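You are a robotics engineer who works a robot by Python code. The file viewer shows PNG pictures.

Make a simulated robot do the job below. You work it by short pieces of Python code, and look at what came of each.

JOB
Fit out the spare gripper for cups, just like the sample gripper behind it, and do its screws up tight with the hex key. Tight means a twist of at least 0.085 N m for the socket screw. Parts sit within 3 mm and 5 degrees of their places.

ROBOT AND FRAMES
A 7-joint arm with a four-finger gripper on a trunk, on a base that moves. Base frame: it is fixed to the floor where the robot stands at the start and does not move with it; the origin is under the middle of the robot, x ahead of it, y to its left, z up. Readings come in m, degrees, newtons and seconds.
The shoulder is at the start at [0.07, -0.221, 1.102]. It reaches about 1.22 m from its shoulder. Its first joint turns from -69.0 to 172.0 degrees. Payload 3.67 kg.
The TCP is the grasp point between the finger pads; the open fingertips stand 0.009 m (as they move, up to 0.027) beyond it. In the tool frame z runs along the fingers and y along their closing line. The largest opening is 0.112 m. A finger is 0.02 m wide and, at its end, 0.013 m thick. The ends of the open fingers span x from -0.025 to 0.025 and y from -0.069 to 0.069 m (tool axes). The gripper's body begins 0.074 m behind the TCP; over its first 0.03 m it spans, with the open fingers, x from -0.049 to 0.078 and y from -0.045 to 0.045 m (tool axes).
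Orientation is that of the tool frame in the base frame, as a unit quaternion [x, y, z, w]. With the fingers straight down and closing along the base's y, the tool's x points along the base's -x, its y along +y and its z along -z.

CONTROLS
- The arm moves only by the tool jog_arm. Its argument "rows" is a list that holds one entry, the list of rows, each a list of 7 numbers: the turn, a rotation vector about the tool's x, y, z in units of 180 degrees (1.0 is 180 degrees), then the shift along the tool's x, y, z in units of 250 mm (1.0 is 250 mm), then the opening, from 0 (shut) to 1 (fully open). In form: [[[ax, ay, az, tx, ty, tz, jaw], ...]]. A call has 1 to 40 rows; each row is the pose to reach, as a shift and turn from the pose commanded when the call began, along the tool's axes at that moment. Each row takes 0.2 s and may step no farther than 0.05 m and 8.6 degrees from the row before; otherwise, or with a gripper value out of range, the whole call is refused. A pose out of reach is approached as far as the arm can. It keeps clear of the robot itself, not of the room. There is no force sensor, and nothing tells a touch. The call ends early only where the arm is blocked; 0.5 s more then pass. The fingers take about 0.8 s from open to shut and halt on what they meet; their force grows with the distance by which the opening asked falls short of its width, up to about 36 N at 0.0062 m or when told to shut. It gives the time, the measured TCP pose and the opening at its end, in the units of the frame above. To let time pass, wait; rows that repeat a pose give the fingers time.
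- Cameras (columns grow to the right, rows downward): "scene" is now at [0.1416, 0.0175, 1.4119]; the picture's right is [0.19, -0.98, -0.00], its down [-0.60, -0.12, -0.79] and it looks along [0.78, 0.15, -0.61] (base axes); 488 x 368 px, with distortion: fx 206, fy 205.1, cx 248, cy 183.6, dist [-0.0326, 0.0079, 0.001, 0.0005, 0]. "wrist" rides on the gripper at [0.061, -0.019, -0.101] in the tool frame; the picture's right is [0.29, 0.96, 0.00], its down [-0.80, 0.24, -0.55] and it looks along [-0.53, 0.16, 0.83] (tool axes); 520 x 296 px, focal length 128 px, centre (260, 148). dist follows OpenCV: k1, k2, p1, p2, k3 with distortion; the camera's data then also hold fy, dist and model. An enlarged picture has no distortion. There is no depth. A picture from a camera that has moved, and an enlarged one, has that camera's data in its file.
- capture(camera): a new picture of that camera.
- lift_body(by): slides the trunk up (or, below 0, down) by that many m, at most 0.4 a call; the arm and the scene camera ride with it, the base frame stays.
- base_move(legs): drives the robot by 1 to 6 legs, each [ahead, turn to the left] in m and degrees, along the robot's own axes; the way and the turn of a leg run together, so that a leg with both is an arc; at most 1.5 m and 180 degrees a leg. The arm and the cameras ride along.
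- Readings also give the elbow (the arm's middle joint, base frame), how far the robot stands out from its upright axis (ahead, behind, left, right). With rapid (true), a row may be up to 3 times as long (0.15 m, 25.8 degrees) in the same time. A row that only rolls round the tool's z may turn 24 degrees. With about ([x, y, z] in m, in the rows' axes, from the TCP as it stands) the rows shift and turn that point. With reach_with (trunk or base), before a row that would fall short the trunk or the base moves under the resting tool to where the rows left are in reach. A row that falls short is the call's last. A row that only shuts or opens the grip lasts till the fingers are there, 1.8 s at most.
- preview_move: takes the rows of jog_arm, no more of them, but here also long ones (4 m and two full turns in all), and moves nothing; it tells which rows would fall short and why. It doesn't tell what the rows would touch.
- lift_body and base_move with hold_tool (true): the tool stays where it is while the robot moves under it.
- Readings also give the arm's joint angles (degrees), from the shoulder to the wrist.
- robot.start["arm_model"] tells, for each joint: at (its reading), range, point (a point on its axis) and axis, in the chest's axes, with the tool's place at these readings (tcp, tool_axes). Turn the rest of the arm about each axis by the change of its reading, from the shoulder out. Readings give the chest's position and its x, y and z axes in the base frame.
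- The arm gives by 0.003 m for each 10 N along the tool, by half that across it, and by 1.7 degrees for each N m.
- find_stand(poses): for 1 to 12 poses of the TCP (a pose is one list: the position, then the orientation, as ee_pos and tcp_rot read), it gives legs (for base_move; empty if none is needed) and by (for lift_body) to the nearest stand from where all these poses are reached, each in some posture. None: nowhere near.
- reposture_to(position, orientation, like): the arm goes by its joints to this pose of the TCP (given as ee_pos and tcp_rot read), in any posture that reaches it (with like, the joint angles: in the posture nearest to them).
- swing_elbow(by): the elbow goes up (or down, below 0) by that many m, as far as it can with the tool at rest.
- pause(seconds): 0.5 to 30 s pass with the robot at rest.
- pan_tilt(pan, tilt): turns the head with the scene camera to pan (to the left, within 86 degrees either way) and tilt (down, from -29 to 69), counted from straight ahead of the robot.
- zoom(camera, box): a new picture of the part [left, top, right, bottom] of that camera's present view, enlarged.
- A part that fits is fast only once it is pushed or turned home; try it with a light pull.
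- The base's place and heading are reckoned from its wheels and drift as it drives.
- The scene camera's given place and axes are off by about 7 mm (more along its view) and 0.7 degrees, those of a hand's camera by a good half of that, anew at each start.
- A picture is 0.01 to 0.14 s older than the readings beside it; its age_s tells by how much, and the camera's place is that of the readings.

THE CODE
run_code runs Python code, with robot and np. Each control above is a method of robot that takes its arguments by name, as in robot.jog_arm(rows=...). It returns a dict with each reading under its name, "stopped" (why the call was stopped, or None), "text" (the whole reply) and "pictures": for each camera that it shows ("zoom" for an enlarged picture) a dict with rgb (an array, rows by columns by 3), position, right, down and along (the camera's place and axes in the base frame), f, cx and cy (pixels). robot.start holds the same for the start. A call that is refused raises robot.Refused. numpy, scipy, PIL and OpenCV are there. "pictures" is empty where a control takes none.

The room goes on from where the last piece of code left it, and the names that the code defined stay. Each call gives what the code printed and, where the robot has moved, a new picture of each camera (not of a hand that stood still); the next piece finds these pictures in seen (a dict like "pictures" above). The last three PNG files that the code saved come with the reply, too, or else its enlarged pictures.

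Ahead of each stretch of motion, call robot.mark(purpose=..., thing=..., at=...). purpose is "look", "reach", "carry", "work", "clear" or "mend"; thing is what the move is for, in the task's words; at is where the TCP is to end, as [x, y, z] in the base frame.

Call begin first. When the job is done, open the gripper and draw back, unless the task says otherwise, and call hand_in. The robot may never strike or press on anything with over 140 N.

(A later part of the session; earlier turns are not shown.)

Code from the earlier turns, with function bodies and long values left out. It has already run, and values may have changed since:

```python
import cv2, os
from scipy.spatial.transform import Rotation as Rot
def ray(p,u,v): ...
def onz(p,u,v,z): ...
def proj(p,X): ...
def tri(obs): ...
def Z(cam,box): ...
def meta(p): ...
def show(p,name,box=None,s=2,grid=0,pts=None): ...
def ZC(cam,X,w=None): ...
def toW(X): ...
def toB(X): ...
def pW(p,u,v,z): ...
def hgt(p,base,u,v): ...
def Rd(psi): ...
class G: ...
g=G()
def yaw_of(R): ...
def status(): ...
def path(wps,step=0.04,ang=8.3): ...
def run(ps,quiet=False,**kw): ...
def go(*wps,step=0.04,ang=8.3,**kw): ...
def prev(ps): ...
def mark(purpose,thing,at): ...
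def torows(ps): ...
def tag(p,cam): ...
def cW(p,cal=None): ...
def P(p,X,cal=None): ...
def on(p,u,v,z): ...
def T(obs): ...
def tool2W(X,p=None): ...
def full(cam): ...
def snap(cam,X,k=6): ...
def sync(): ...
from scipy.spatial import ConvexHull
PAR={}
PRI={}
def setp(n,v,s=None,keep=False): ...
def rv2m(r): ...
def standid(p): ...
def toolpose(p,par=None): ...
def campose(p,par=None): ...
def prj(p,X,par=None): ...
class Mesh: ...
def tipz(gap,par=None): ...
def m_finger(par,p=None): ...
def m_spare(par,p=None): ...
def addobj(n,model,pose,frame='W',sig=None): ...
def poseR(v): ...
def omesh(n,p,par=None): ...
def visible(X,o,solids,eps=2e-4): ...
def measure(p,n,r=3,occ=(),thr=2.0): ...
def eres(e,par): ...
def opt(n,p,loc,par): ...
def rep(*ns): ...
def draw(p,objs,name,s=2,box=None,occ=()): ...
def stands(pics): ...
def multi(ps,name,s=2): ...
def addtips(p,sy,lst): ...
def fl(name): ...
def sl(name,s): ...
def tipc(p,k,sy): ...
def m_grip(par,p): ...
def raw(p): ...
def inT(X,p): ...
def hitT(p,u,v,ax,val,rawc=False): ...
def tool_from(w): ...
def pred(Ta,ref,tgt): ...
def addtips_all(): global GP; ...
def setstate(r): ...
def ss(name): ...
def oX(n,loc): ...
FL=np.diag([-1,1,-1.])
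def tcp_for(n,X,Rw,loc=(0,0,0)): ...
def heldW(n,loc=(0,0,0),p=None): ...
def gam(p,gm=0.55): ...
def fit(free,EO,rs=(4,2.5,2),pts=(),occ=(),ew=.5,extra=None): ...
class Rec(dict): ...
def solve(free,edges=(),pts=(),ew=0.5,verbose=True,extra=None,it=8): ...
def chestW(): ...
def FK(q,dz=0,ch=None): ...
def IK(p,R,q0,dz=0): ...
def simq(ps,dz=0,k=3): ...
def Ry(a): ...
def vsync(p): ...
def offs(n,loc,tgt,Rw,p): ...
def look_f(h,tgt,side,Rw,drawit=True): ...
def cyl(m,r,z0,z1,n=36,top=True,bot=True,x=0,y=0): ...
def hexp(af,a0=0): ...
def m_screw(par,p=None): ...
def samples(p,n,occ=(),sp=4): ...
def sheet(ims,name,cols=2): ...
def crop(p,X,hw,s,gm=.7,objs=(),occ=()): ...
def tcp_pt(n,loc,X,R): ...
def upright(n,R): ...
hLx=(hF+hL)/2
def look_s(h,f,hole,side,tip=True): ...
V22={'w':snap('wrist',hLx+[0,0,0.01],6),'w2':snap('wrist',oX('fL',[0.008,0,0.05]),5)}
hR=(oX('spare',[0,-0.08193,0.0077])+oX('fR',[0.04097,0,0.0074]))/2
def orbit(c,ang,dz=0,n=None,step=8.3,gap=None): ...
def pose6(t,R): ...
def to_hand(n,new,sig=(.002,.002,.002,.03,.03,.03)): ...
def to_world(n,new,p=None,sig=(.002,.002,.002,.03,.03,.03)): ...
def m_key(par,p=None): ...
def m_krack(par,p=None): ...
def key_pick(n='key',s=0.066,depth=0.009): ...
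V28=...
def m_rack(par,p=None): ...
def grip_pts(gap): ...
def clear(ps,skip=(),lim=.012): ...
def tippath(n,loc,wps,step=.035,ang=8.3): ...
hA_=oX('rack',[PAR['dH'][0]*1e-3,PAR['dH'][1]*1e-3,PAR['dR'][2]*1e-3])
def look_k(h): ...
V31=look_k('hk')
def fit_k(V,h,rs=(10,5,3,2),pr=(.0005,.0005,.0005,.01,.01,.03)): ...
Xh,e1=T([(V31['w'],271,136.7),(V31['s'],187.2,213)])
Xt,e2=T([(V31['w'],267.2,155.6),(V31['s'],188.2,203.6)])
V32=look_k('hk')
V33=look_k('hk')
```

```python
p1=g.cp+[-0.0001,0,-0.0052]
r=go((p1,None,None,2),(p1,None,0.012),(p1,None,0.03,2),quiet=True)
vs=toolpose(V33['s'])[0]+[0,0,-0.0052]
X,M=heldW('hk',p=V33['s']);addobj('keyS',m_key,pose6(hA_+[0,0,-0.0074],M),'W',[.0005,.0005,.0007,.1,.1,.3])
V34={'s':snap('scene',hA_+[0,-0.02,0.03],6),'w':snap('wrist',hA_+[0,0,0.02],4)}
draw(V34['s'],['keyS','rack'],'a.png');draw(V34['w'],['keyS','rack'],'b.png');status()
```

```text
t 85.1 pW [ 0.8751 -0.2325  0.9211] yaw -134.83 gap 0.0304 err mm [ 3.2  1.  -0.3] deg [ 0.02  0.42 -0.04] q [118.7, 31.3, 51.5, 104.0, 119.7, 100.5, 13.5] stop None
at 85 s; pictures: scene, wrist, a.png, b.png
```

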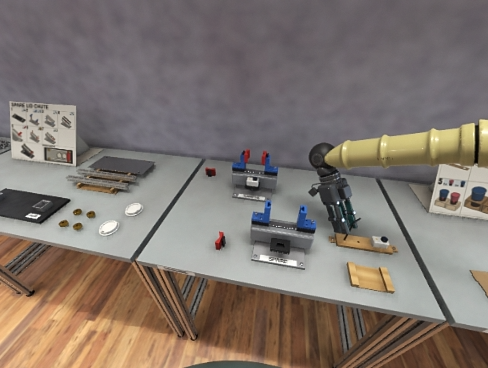

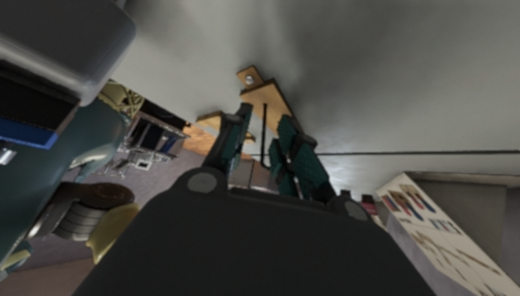

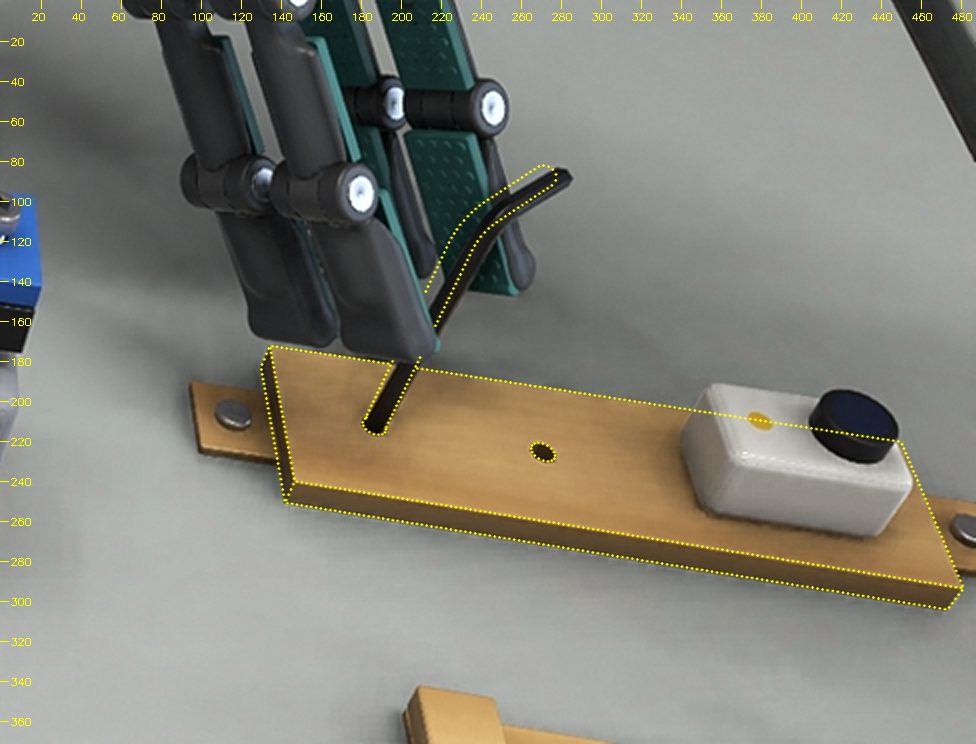

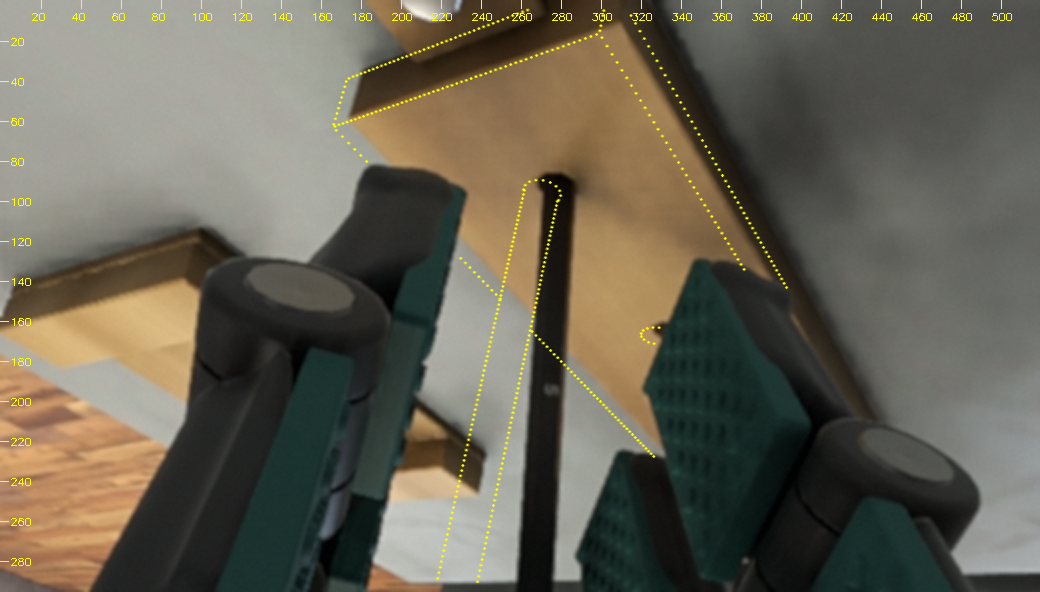

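```python
V34['w2']=snap('wrist',hA_+[0.003,-0.003,0.05],2.5)
fit(stands([V34['s']]),[(V34['w'],'rack'),(V34['w2'],'rack'),(V34['s'],'rack')],rs=(10,5,3,2),occ=('keyS',));rep(*stands([V34['s']]))
solve(['okeyS'],pts=[(V34['s'],'keyS',[.0328,0,.092],281,88),(V34['w'],'keyS',[0,0,.0075],278,92),(V34['w'],'keyS',[0,-0.0025,.0525],275,194,3.)])
fit(['okeyS'],[(V34['w'],'keyS'),(V34['w2'],'keyS'),(V34['s'],'keyS')],rs=(6,4,2,2),occ=('rack',));rep('okeyS')
print(poseR(PAR['okeyS']))
draw(V34['s'],['keyS','rack'],'a.png',4,[150,40,310,230]);draw(V34['w2'],['keyS','rack'],'b.png')
```

```text
edge med [('rack', 73, 0.24), ('rack', 54, 0.22), ('rack', 310, 0.09)]
tS0.8751_-0.2325_0.9211 [ 1.36 -1.24 -0.73] [ 0.03 -0.04 -0.06] +- [0.27 0.36 0.47] [0.1  0.1  0.08]
sS0.8751_-0.2325_0.9211 [ 0.06 -0.    0.03] [-0.03  0.    0.03] +- [0.25 0.25 0.26] [0.02 0.02 0.02]
pt [[0.1, -0.1], [-1.6, -0.1], [1.6, 11.6]]
edge med [('keyS', 38, 0.87), ('keyS', 30, 0.97), ('keyS', 35, 0.39)]
edge med [('keyS', 34, 0.67), ('keyS', 31, 1.07), ('keyS', 34, 0.39)]
okeyS [ 856.59 -249.84  851.15] [-15.08  -3.24 -93.86] +- [0.19 0.28 0.33] [0.15 0.54 1.45]
[[-0.0598  0.9629  0.2631]
 [-0.9966 -0.0723  0.0382]
 [ 0.0559 -0.26    0.964 ]]
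at 85 s; pictures: a.png, b.png
```

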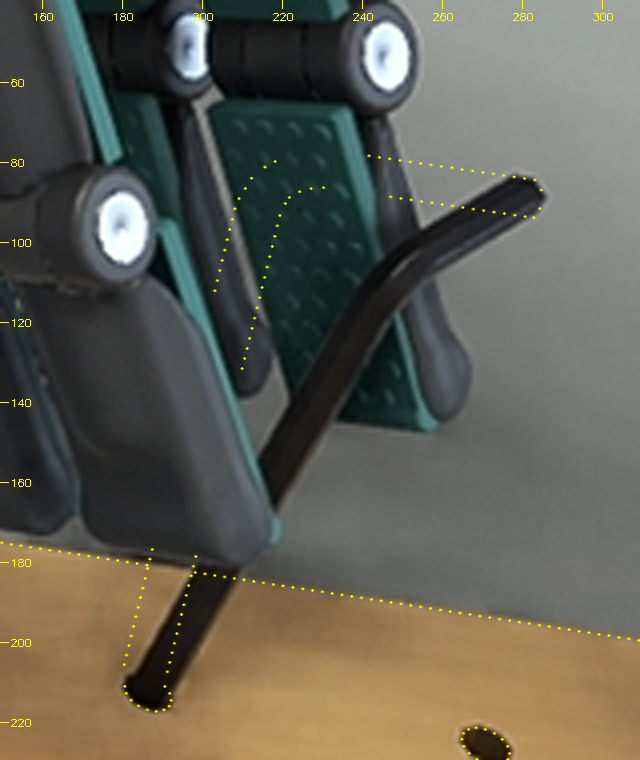

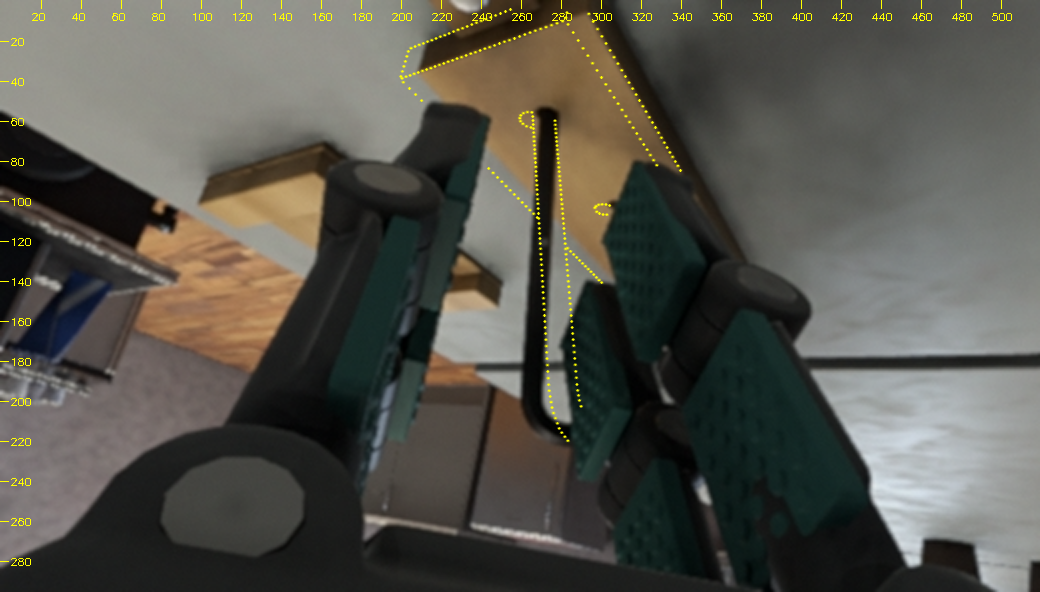

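```python
n34='t'+standid(V34['s']);PAR[n34]=np.r_[vs-V34['s']['tp'],PAR['t'+standid(V33['s'])][3:]];PRI[n34][1][:3]=.002
fit(stands([V34['s']]),[(V34['w'],'rack'),(V34['w2'],'rack'),(V34['s'],'rack')],rs=(4,3,2),occ=());rep(*stands([V34['s']]))
setp('okeyS',pose6(hA_+[0,0,-0.0074],M),[.0004,.0004,.0007,.1,.1,.3])
bend=lambda par:[.0073*(1-.7071),0,.092-.0073*(1-.7071)]
solve(['okeyS'],pts=[(V34['s'],'keyS',[.0328,0,.092],281,88),(V34['s'],'keyS',bend,249,105,2.),(V34['w'],'keyS',[0,0,.0075],278,92),(V34['w2'],'keyS',bend,268.5,210,2.)])
fit(['okeyS'],[(V34['w'],'keyS'),(V34['w2'],'keyS'),(V34['s'],'keyS')],rs=(3,2,2),occ=('rack',));rep('okeyS')
print(poseR(PAR['okeyS']))
draw(V34['s'],['keyS','rack'],'a.png',4,[150,40,310,230]);draw(V34['w2'],['keyS','rack'],'b.png')
```

```text
edge med [('rack', 174, 0.25), ('rack', 110, 0.16), ('rack', 302, 0.09)]
tS0.8751_-0.2325_0.9211 [-3.2  -0.27  0.5 ] [ 0.01 -0.05 -0.  ] +- [0.12 0.16 0.19] [0.08 0.09 0.06]
sS0.8751_-0.2325_0.9211 [0.04 0.02 0.05] [-0.03 -0.    0.03] +- [0.25 0.25 0.26] [0.02 0.02 0.02]
pt [[0.7, -0.9], [-3.0, 3.0], [0.7, -0.4], [-1.7, 4.9]]
edge med [('keyS', 98, 0.39), ('keyS', 76, 0.56), ('keyS', 63, 0.63)]
edge med [('keyS', 99, 0.14), ('keyS', 78, 0.41), ('keyS', 63, 0.68)]
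okeyS [ 854.84 -248.9   852.63] [ -0.19   6.64 -54.84] +- [0.08 0.11 0.22] [0.18 0.08 0.9 ]
[[ 0.5719  0.8174  0.0693]
 [-0.8122  0.576  -0.0927]
 [-0.1157 -0.0033  0.9933]]
at 85 s; pictures: a.png, b.png
```

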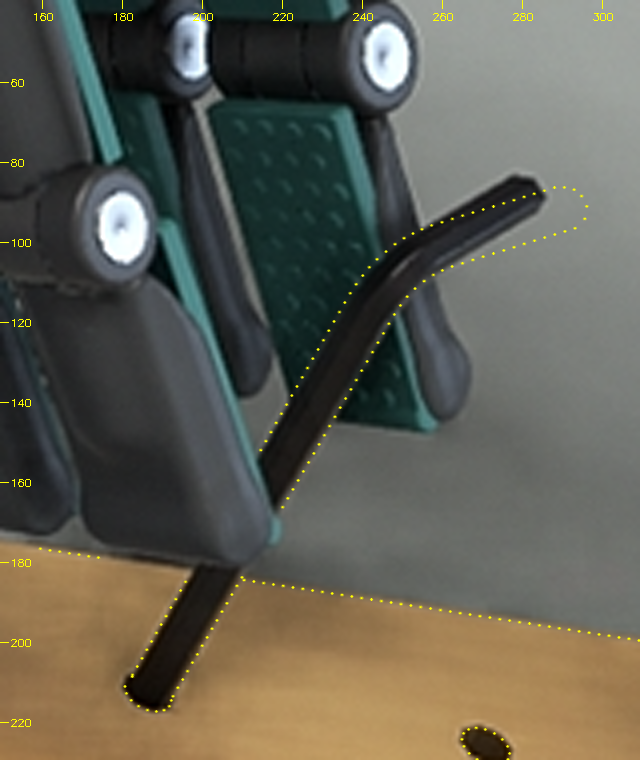

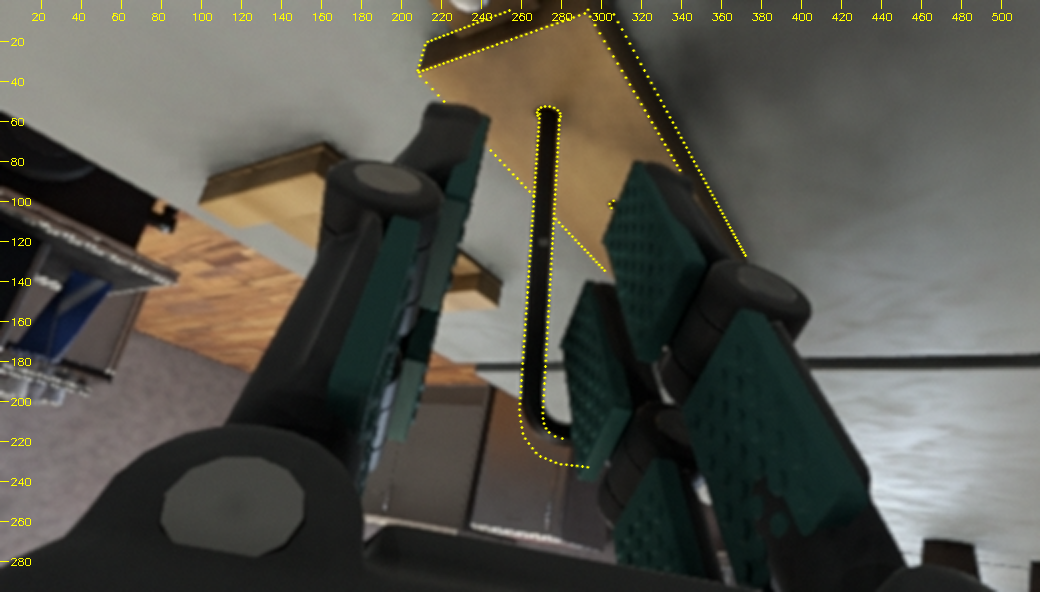

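```python
PAR['okeyS'][2]=0.8505;PAR['okeyS'][5]=np.radians(-45);PRI['okeyS'][0][2]=.8505;PRI['okeyS'][1][2]=.001
KP=[(V34['s'],'keyS',[.0328,0,.092],281,88,.3)]
fit(['okeyS'],[(V34['w'],'keyS'),(V34['w2'],'keyS'),(V34['s'],'keyS')],rs=(4,3,2,2),occ=('rack',),pts=KP);rep('okeyS')
XO=0.009;DEP=0.022
def key_top():
    M=poseR(PAR['okeyS']);R=Rot.from_matrix(M@FL);X=oX('keyS',[0,0,0.092-DEP]);return X-R.apply([XO,0,tipz(.005)]),R
tp,tR=key_top();print(tp,yaw_of(tR))
vsync(V34['s']);p0,Rr=g.cp.copy(),g.cR
up=-tR.apply([0,0,1])
ps=path([(p0+Rr.apply([0.004,0,-0.035]),None),(p0+Rr.apply([0.004,0,-0.035])+[-0.003,-0.003,0.035],Rd(-115)*Ry(-28)),(tp+up*0.045,tR,0.028),(tp+up*0.035,tR,0.028)])
K=np.array([oX('keyS',[0,0,z]) for z in np.arange(0,.0921,.004)]+[oX('keyS',[x,0,.092]) for x in np.arange(0,.034,.003)])
def hull_dist(ps,K):
    out=[]
    for p,R,j in ps:
        m=m_grip(PAR,{'gap':j*.112});V=np.array(m.V);Kl=R.inv().apply(K-p)
        out.append(min((Kl@eq[:,:3].T+eq[:,3]).max(1).min() for eq in [ConvexHull(V[s]).equations for s in m.S]))
    return np.round(np.array(out)*1e3,1)
print(hull_dist(ps,K));clear(ps)
draw(V34['s'],['keyS','rack'],'a.png',4,[150,40,310,230]);draw(V34['w2'],['keyS','rack'],'b.png')
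```

```text
edge med [('keyS', 98, 0.62), ('keyS', 80, 0.71), ('keyS', 65, 0.36)]
pt [[-0.1, 0.2]]
edge med [('keyS', 98, 0.62), ('keyS', 78, 0.66), ('keyS', 65, 0.35)]
pt [[-0.0, 0.2]]
okeyS [ 854.6  -248.64  849.84] [  0.9    6.64 -45.27] +- [0.09 0.12 0.14] [0.15 0.08 0.31]
[ 0.8675 -0.2638  0.9428] -45.219037497410795
[ 9.4 14.7 22.2 30.2 27.1 24.4 22.1 20.3 19.  18.3 18.1 18.4 19.2 20.4 13.9]
clearance {}
at 85 s; pictures: a.png, b.png
```

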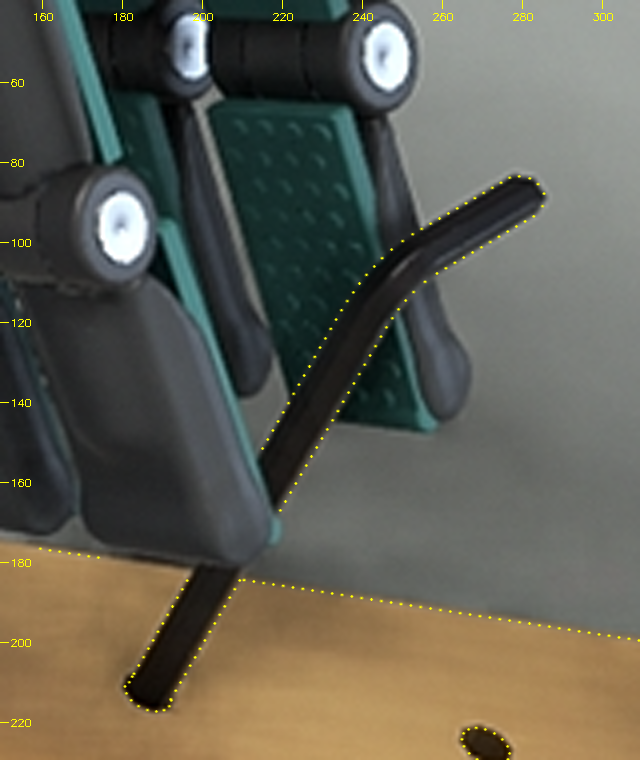

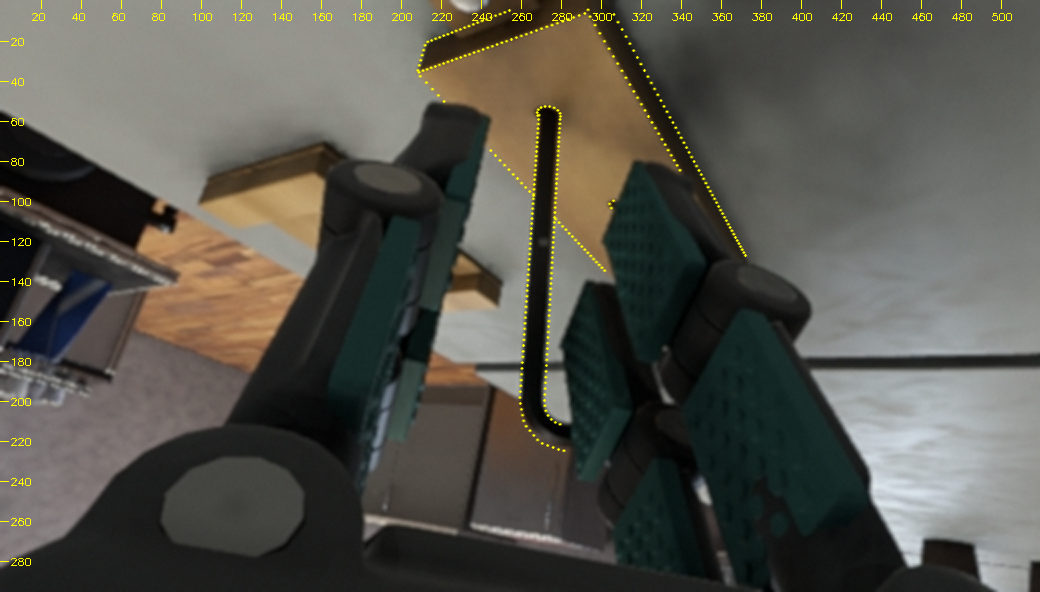

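```python
mark('reach','hex key, grip from above',tp)
r=run(ps)
def init_stand(p,sig=.002):
    stands([p]);n='t'+standid(p);PRI[n][1][:3]=sig
    return n
V35={'w':snap('wrist',oX('keyS',[0.008,0,0.05]),4),'w2':snap('wrist',hA_+[0,-0.02,0],2.5),'s':snap('scene',hA_+[0,-0.02,0.045],6),'w3':snap('wrist',oX('spare',[0,-0.09,0]),3)}
init_stand(V35['s'])
draw(V35['w'],['keyS','rack'],'a.png');draw(V35['s'],['keyS','rack'],'b.png');draw(V35['w3'],['spare','fR'],'c.png')
```

```text
t 88.6 pW [ 0.8711 -0.2682  0.9774] yaw -45.31 gap 0.0285 err mm [ 1.1 -1.1 -0.1] deg [ 0.05  0.03 -0.09] q [120.3, 55.8, 64.8, 116.2, 111.6, 81.2, -79.3] stop None
at 89 s; pictures: scene, wrist, a.png, b.png, c.png
```

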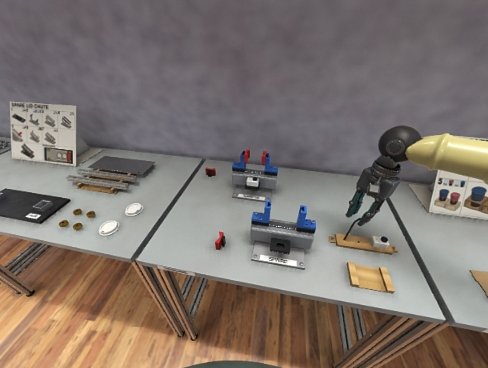

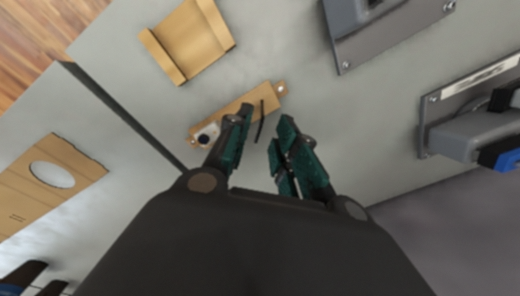

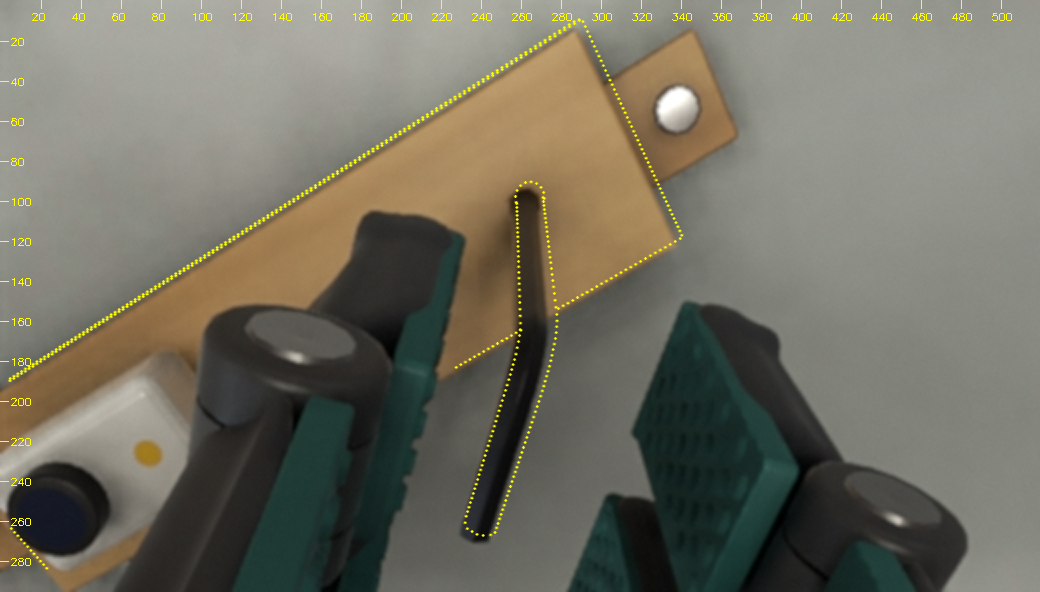

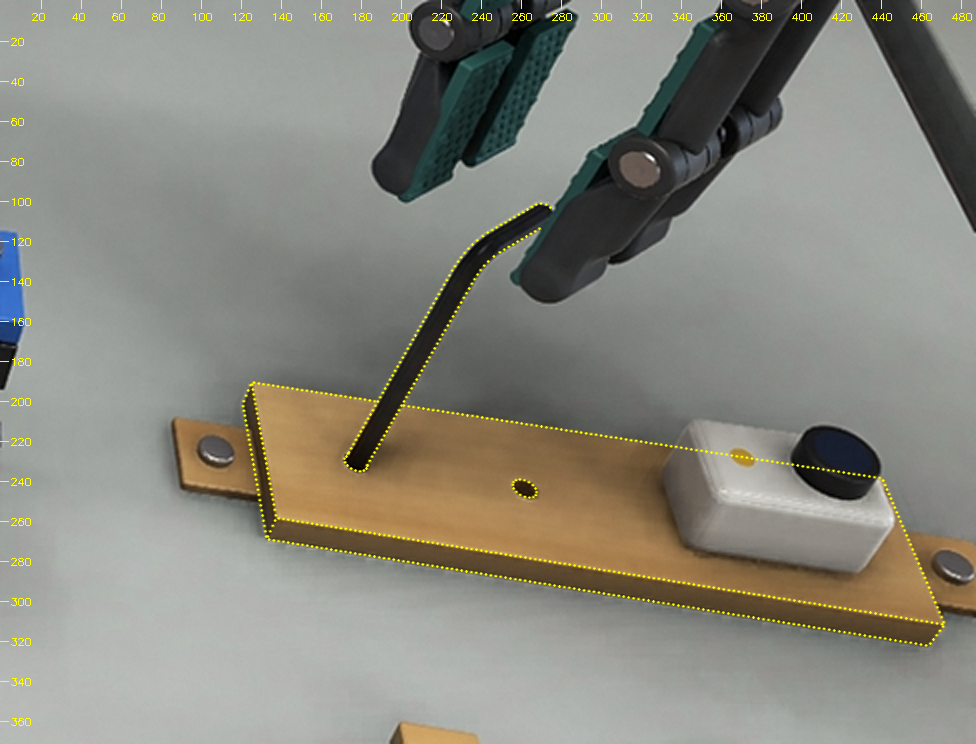

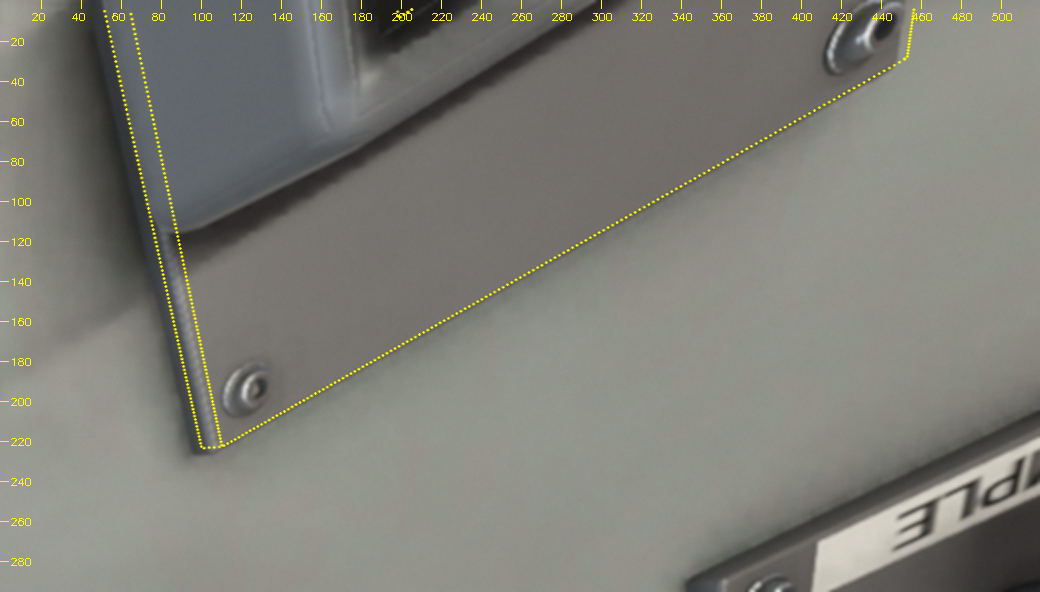

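```python
fit(stands([V35['s']]),[(V35['w'],'rack'),(V35['w2'],'rack'),(V35['w2'],'krack'),(V35['s'],'rack')],rs=(7,4,2),occ=('keyS',))
fit(stands([V35['s']])+['okeyS'],[(V35['w'],'rack'),(V35['w2'],'rack'),(V35['w2'],'krack'),(V35['s'],'rack'),(V35['w'],'keyS'),(V35['s'],'keyS'),(V34['w'],'keyS'),(V34['s'],'keyS')],rs=(3,2,2),occ=('keyS','rack'));rep(*stands([V35['s']]),'okeyS')
print('actual-cmd',(toolpose(V35['s'])[0]-g.cp)*1e3)
vsync(V35['s']);tp,tR=key_top();up=-tR.apply([0,0,1])
r=go((tp+up*0.026,tR,0.024),(tp,None,0.018,3),(tp,None,0.0),quiet=True)
g.p,g.R=g.cp.copy(),g.cR
to_hand('keyS','hK',(.001,.001,.001,.02,.02,.02));rep('ohK')
mark('carry','hex key',hR+[0.009,0,0.12])
r=go((tp+up*0.012,None,None,3),(tp+up*0.03,None))
V36={'w':snap('wrist',heldW('hK',[0,0,0.01])[0],6),'w2':snap('wrist',hA_+[0,-0.02,0],2.5),'s':snap('scene',hA_+[0,-0.02,0.045],6)}
init_stand(V36['s'])
draw(V36['w'],['hK','rack'],'a.png');draw(V36['s'],['hK','rack'],'b.png')
```

```text
edge med [('rack', 235, 0.41), ('rack', 168, 0.35), ('krack', 165, 0.38), ('rack', 308, 0.12)]
edge med [('rack', 236, 0.46), ('rack', 168, 0.36), ('krack', 162, 0.4), ('rack', 309, 0.14), ('keyS', 79, 0.62), ('keyS', 75, 0.21), ('keyS', 97, 0.62), ('keyS', 65, 0.29)]
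edge med [('rack', 237, 0.45), ('rack', 168, 0.37), ('krack', 164, 0.4), ('rack', 309, 0.14), ('keyS', 74, 0.52), ('keyS', 75, 0.21), ('keyS', 97, 0.62), ('keyS', 65, 0.27)]
tS0.8711_-0.2682_0.9774 [-1.24  1.76  2.18] [0.01 0.09 0.05] +- [0.15 0.14 0.16] [0.07 0.07 0.03]
sS0.8711_-0.2682_0.9774 [ 0.1  -0.03 -0.03] [-0.03  0.    0.04] +- [0.25 0.24 0.26] [0.02 0.02 0.02]
okeyS [ 854.68 -248.63  849.99] [  1.11   6.64 -44.76] +- [0.08 0.08 0.21] [0.09 0.09 0.19]
actual-cmd [-0.1601  0.6489  2.0333]
ohK [ -9.     0.   -94.61] [-0. -0. -0.] +- [-0.  0. -0.] [-0. -0. -0.]
t 91.4 pW [ 0.8713 -0.2688  0.9724] yaw -44.74 gap 0.0055 err mm [ 1.8 -2.1 -0.4] deg [ 0.01 -0.29 -0.07] q [119.1, 56.2, 65.3, 116.5, 110.5, 80.8, -79.7] stop None
at 91 s; pictures: scene, wrist, a.png, b.png
```

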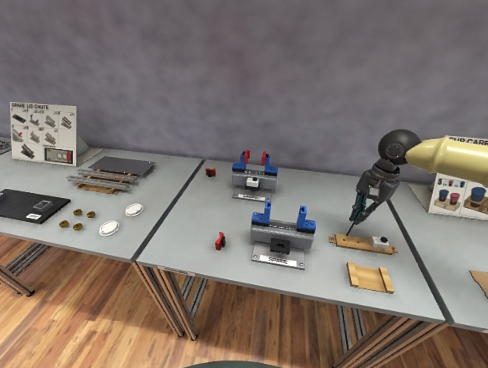

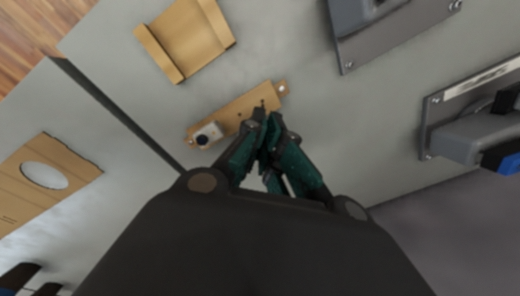

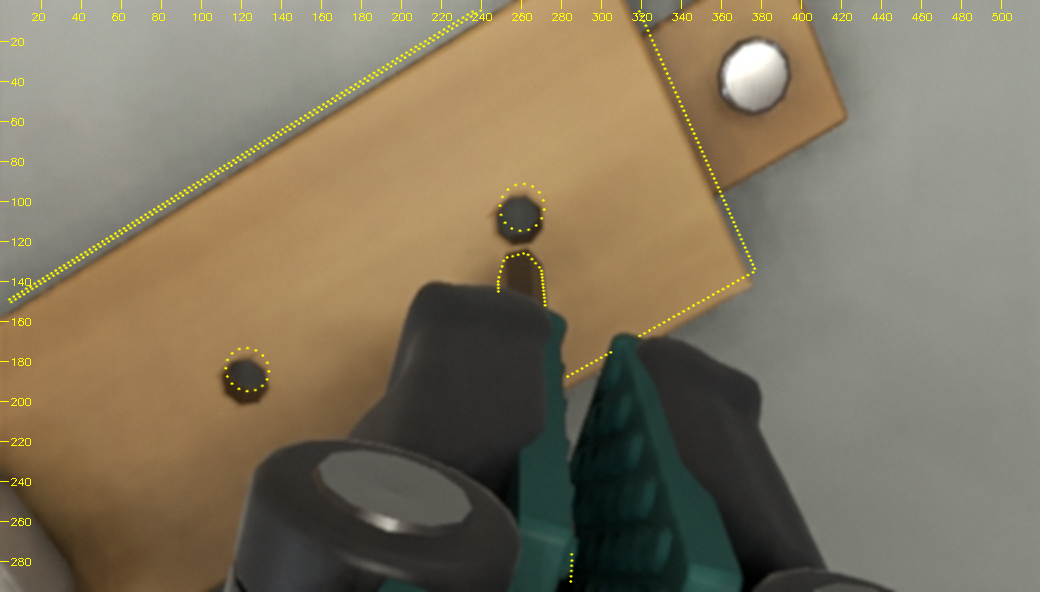

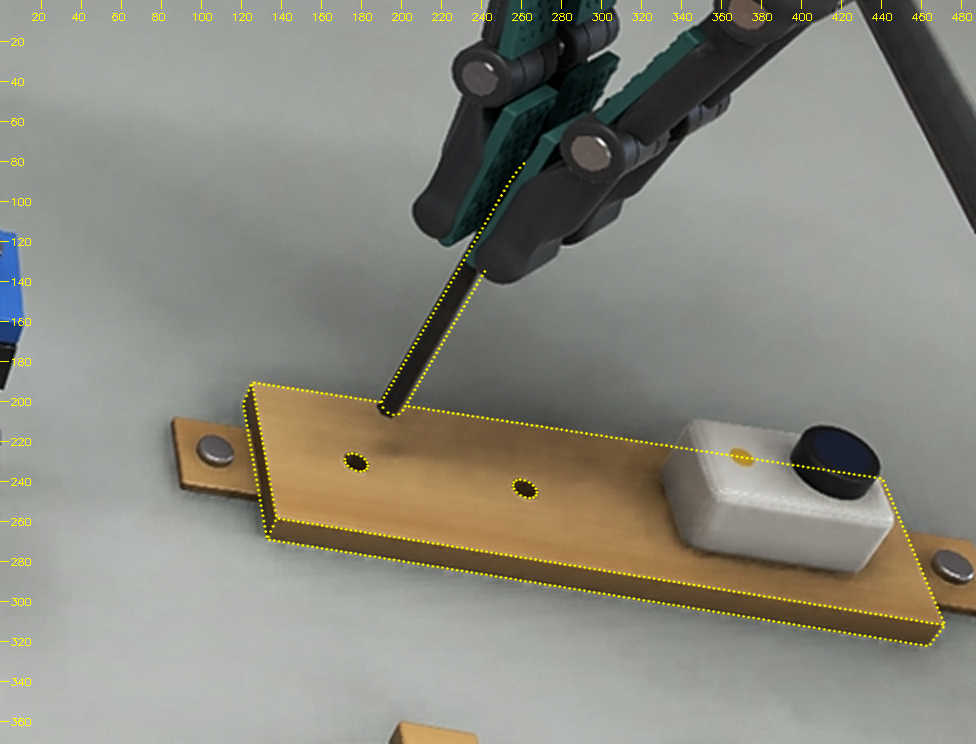

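```python
fit(stands([V36['s']]),[(V36['w'],'rack'),(V36['w2'],'rack'),(V36['w2'],'krack'),(V36['s'],'rack')],rs=(9,5,2),occ=('hK',))
fit(stands([V36['s']])+['ohK'],[(V36['w'],'rack'),(V36['w2'],'rack'),(V36['w2'],'krack'),(V36['s'],'rack'),(V36['w'],'hK'),(V36['s'],'hK')],rs=(4,3,2),occ=('hK',));rep(*stands([V36['s']]),'ohK')
init_stand(V28['s'])
fit(stands([V28['s']]),[(V28['w'],'fR'),(V28['w2'],'fR'),(V28['w2'],'spare'),(V28['s'],'fR'),(V28['s'],'spare')],rs=(12,6,3,2),occ=('spare','fR'));rep(*stands([V28['s']]))
def rect(p,c,half=0.007,n=420,gm=.55,hexa=None):
    t=(np.arange(n)-(n-1)/2)/n*2*half;Vv,Uu=np.meshgrid(-t,-t);X=np.stack([c[0]+Uu,c[1]+Vv,c[2]+0*Uu],-1).reshape(-1,3)
    x=prj(p,X).reshape(n,n,2).astype(np.float32);im=cv2.remap(gam(p,gm),x[...,0],x[...,1],cv2.INTER_CUBIC)
    lo,hi=np.percentile(im,(1,99));im=np.clip((im-lo)/(hi-lo)*255,0,255).astype(np.uint8)
    if hexa is not None:
        P_=np.array([[(n-1)/2-y/half*n/2,(n-1)/2-x/half*n/2] for x,y in hexp(.0053,np.radians(hexa))]);cv2.polylines(im,[np.int32(P_*16)],True,(255,255,0),1,cv2.LINE_AA,4)
    return im
cL=hLx+[0,0,0.0103];cR=hR+[0,0,0.0101]
sheet([rect(V22['w'],cL),rect(V22['w'],cL,hexa=-83),rect(V28['w'],cR),rect(V28['w'],cR,hexa=0)],'a.png')
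```

```text
edge med [('rack', 225, 0.27), ('rack', 199, 0.36), ('krack', 157, 0.46), ('rack', 312, 0.1)]
edge med [('rack', 224, 0.31), ('rack', 199, 0.37), ('krack', 157, 0.47), ('rack', 312, 0.11), ('hK', 19, 0.32), ('hK', 59, 0.25)]
tS0.8713_-0.2688_0.9724 [-1.7   1.31  0.37] [-0.03 -0.13  0.12] +- [0.16 0.15 0.14] [0.07 0.08 0.02]
sS0.8713_-0.2688_0.9724 [ 0.05 -0.1  -0.06] [-0.02  0.01  0.02] +- [0.25 0.24 0.26] [0.02 0.02 0.02]
ohK [ -9.53   0.04 -94.47] [-0.02 -0.43  0.53] +- [0.18 0.09 0.52] [0.21 0.64 1.09]
edge med [('fR', 195, 0.39), ('fR', 375, 0.21), ('spare', 233, 0.47), ('fR', 206, 0.37), ('spare', 260, 0.31)]
tS0.7993_-0.1458_1.0077 [-0.74  0.38 -0.55] [-0.06  0.    0.57] +- [0.02 0.01 0.05] [0.01 0.01 0.02]
sS0.7993_-0.1458_1.0077 [ 0.12 -0.08 -0.36] [ 0.02 -0.   -0.02] +- [0.24 0.23 0.22] [0.02 0.02 0.02]
at 91 s; pictures: a.png
```

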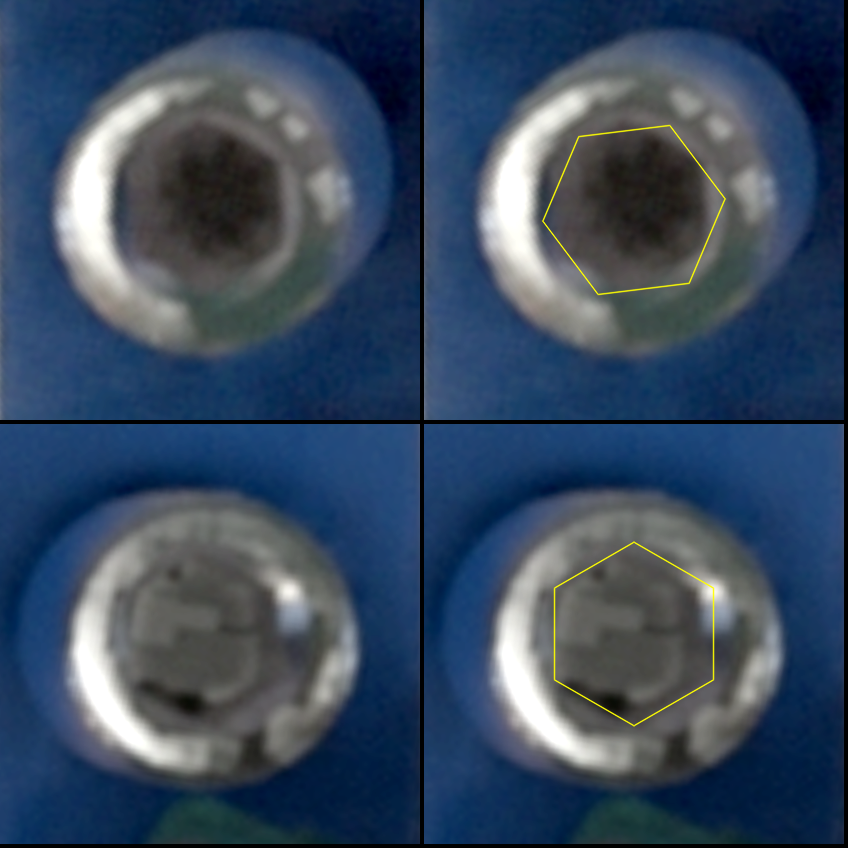

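```python
def keyR(az): return tcp_for('hK',[0,0,0],rv2m([0,0,np.radians(az)]))[1]
topR=hR+[0,0,0.0108];topL=hLx+[0,0,0.011]
vsync(V36['s'])
ps=tippath('hK',[0,0,0],[([0.84,-0.20,0.975],keyR(-20)),(topR+[0.003,-0.02,0.018],keyR(2)),(topR+[0,0,0.006],keyR(5),2)]);clear(ps)
r=run(ps)
def look_key(top,f,side):
    V={'w':snap('wrist',top+[0,0,0.002],6),'w2':snap('wrist',oX('spare',[0,side*0.03,0.01]),3),'s':snap('scene',top+[0,-side*0.04,0.012],6)}
    init_stand(V['s']);return V
V37=look_key(topR,'fR',-1)
addobj('sR',m_screw,[*topR,0,0,np.radians(5)],sig=[.0003,.0003,.002,.005,.005,.3])
addobj('sL',m_screw,[*topL,0,0,np.radians(2.5)],sig=[.0003,.0003,.002,.005,.005,.3])
draw(V37['w'],['hK','fR','sR','spare'],'a.png');draw(V37['w2'],['hK','fR','fL','spare'],'b.png');draw(V37['s'],['hK','fR','fL','sR','spare'],'c.png');print(r['text'])
```

```text
clearance {}
t 93.7 pW [ 0.8181 -0.1199  1.0754] yaw 4.30 gap 0.0055 err mm [ 3.   1.  -0.4] deg [-0.04  0.16 -0.17] q [122.7, 41.7, 76.4, 119.4, 115.8, 86.6, -110.0] stop None
t: 93.7
ee_pos: [0.8179, 0.1244, 1.0762]
tcp_rot: [-0.183, 0.983, -0.002, -0.006]
finger_gap: 0.0055
joint angles: [122.7, 41.7, 76.4, 119.4, 115.8, 86.6, -110.0]
elbow: [0.7997, -0.3573, 1.3127]
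joints allow a turn about the tool's z of: [320.0, -60.0]
trunk travel left (down, up): [-0.546, 0.294]
robot x, y, heading: [0.2319, 0.0367, 17.5]
stands out: [0.639, 0.28, 0.3, 0.627]
chest position: [0.2353, 0.0347, 1.0978]
chest axes: [[0.9541, 0.2994, -0.0002], [-0.2994, 0.9541, 0.0004], [0.0003, -0.0003, 1.0]]
head pan, tilt: [10.9, 37.6]
at 94 s; pictures: scene, wrist, a.png, b.png, c.png
```

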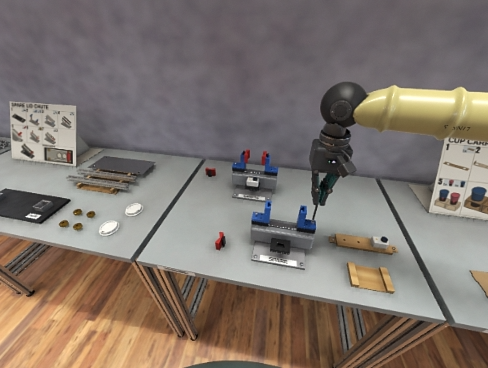

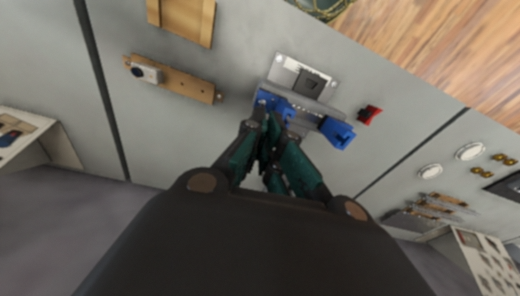

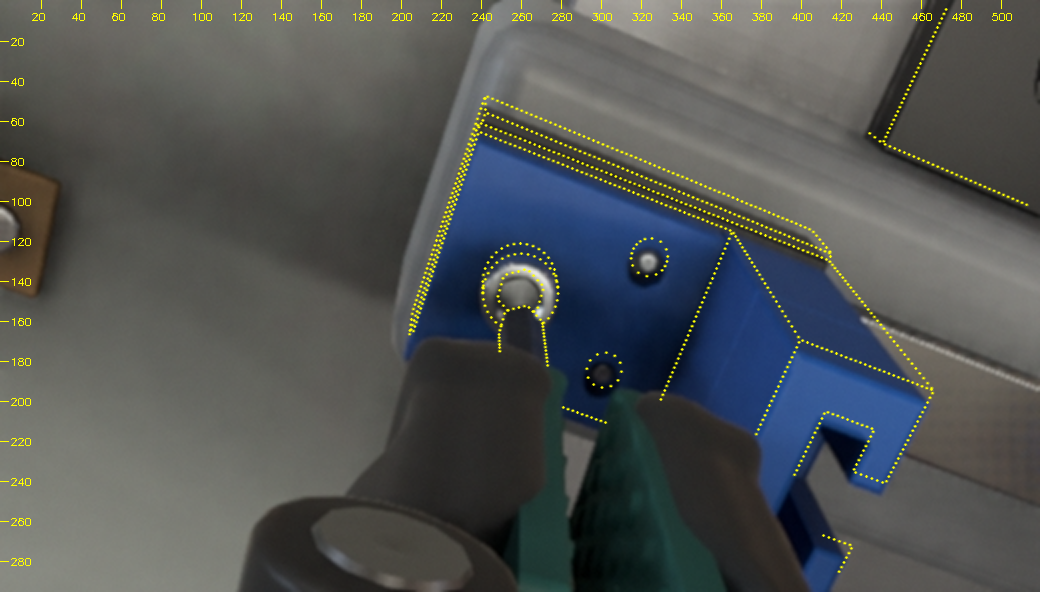

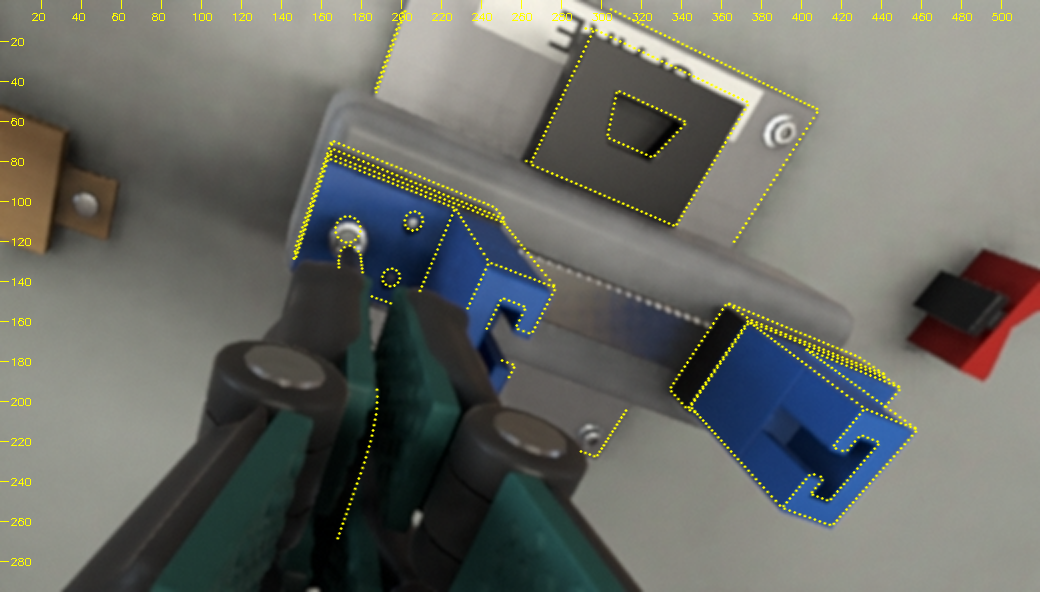

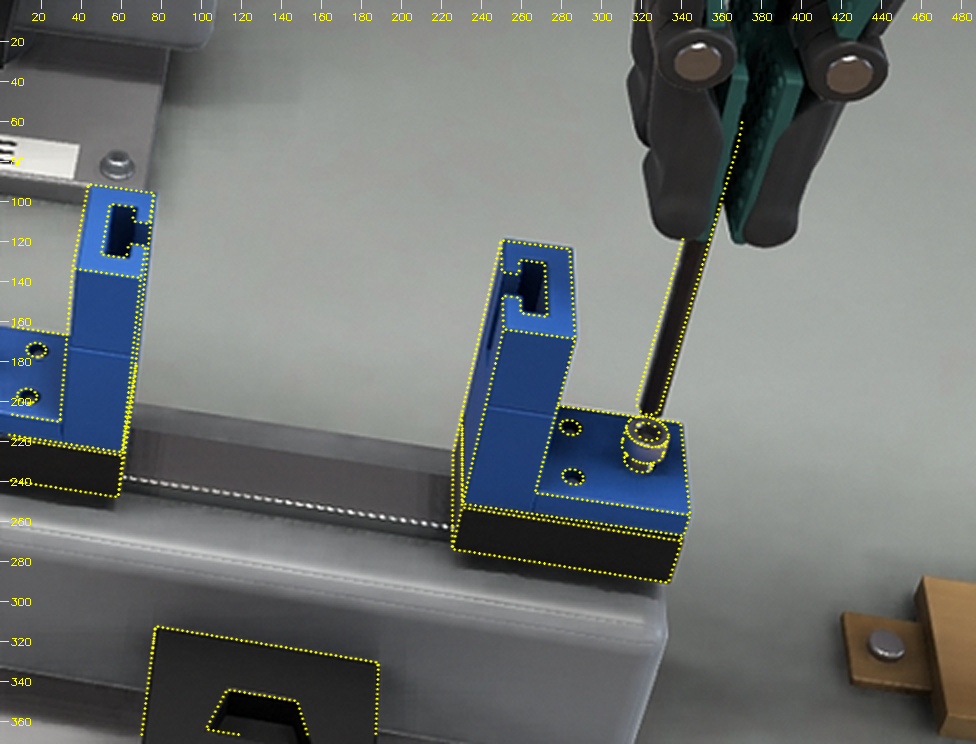

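```python
OCS=('spare','fL','fR','hK','sR','sL')
def fit_key(V,f,s,pr=(.0003,.0003,.0005,.003,.003,.01),rs=(8,4,2),fs=True,out='a.png',verbose=True):
    E0=[(V['w'],f),(V['w2'],'fR'),(V['w2'],'fL'),(V['w2'],'spare'),(V['s'],'fR'),(V['s'],'fL'),(V['s'],'spare')]
    for r_ in rs:
        solve(stands([V['s']]),[e for e in (measure(p,n,r_,OCS) for p,n in E0) if e is not None and len(e['A'])],verbose=False)
    PRI['ohK']=(PAR['ohK'].copy(),np.array(pr));PRI['o'+s]=(PAR['o'+s].copy(),np.array([.00005,.00005,.001,.001,.001,.001]))
    fit(stands([V['s']])+['ohK']+(['o'+s] if fs else []),E0+[(V['w'],'hK'),(V['s'],'hK')]+([(V['s'],s)] if fs else []),rs=(3,2,1.5),occ=OCS);rep('ohK','o'+s,*stands([V['s']]))
    X,M=heldW('hK',p=V['s']);top=PAR['o'+s][:3]
    print('tip-top',(X-top)*1e3,'axis',M[:,2],'az',np.degrees(np.arctan2(M[1,0],M[0,0])),'actual-cmd',(toolpose(V['s'])[0]-g.cp)*1e3)
    sheet([crop(V['w'],top+[0,0,.001],42,6),crop(V['w'],top+[0,0,.001],42,6,objs=['hK',s,f]),crop(V['s'],top+[0,0,.001],25,10),crop(V['s'],top+[0,0,.001],25,10,objs=['hK',s,f])],out)
fit_key(V37,'fR','sR',pr=(.0005,.0005,.001,.005,.005,.01))
```

```text
edge med [('fR', 191, 0.38), ('fR', 78, 0.59), ('fL', 146, 0.2), ('spare', 282, 0.52), ('fR', 224, 0.3), ('fL', 151, 0.39), ('spare', 209, 0.31), ('hK', 15, 0.43), ('hK', 53, 0.15), ('sR', 39, 0.22)]
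ohK [ -9.46  -0.21 -94.98] [-0.28 -0.32  0.42] +- [0.14 0.08 0.45] [0.15 0.27 0.57]
osR [ 804.86 -121.64  975.08] [ 0. -0.  5.] +- [0.05 0.04 0.14] [0.06 0.06 0.06]
tS0.8181_-0.1199_1.0754 [ 0.43 -0.11 -0.03] [0.04 0.38 0.29] +- [0.08 0.06 0.09] [0.03 0.04 0.02]
sS0.8181_-0.1199_1.0754 [-0.24  0.3   0.04] [ 0.01 -0.02  0.02] +- [0.22 0.22 0.2 ] [0.02 0.02 0.02]
tip-top [2.6028 0.6034 5.4523] axis [0.0109 0.0047 0.9999] az 5.010368457396969 actual-cmd [ 3.4009  0.8785 -0.4725]
at 94 s; pictures: a.png
```

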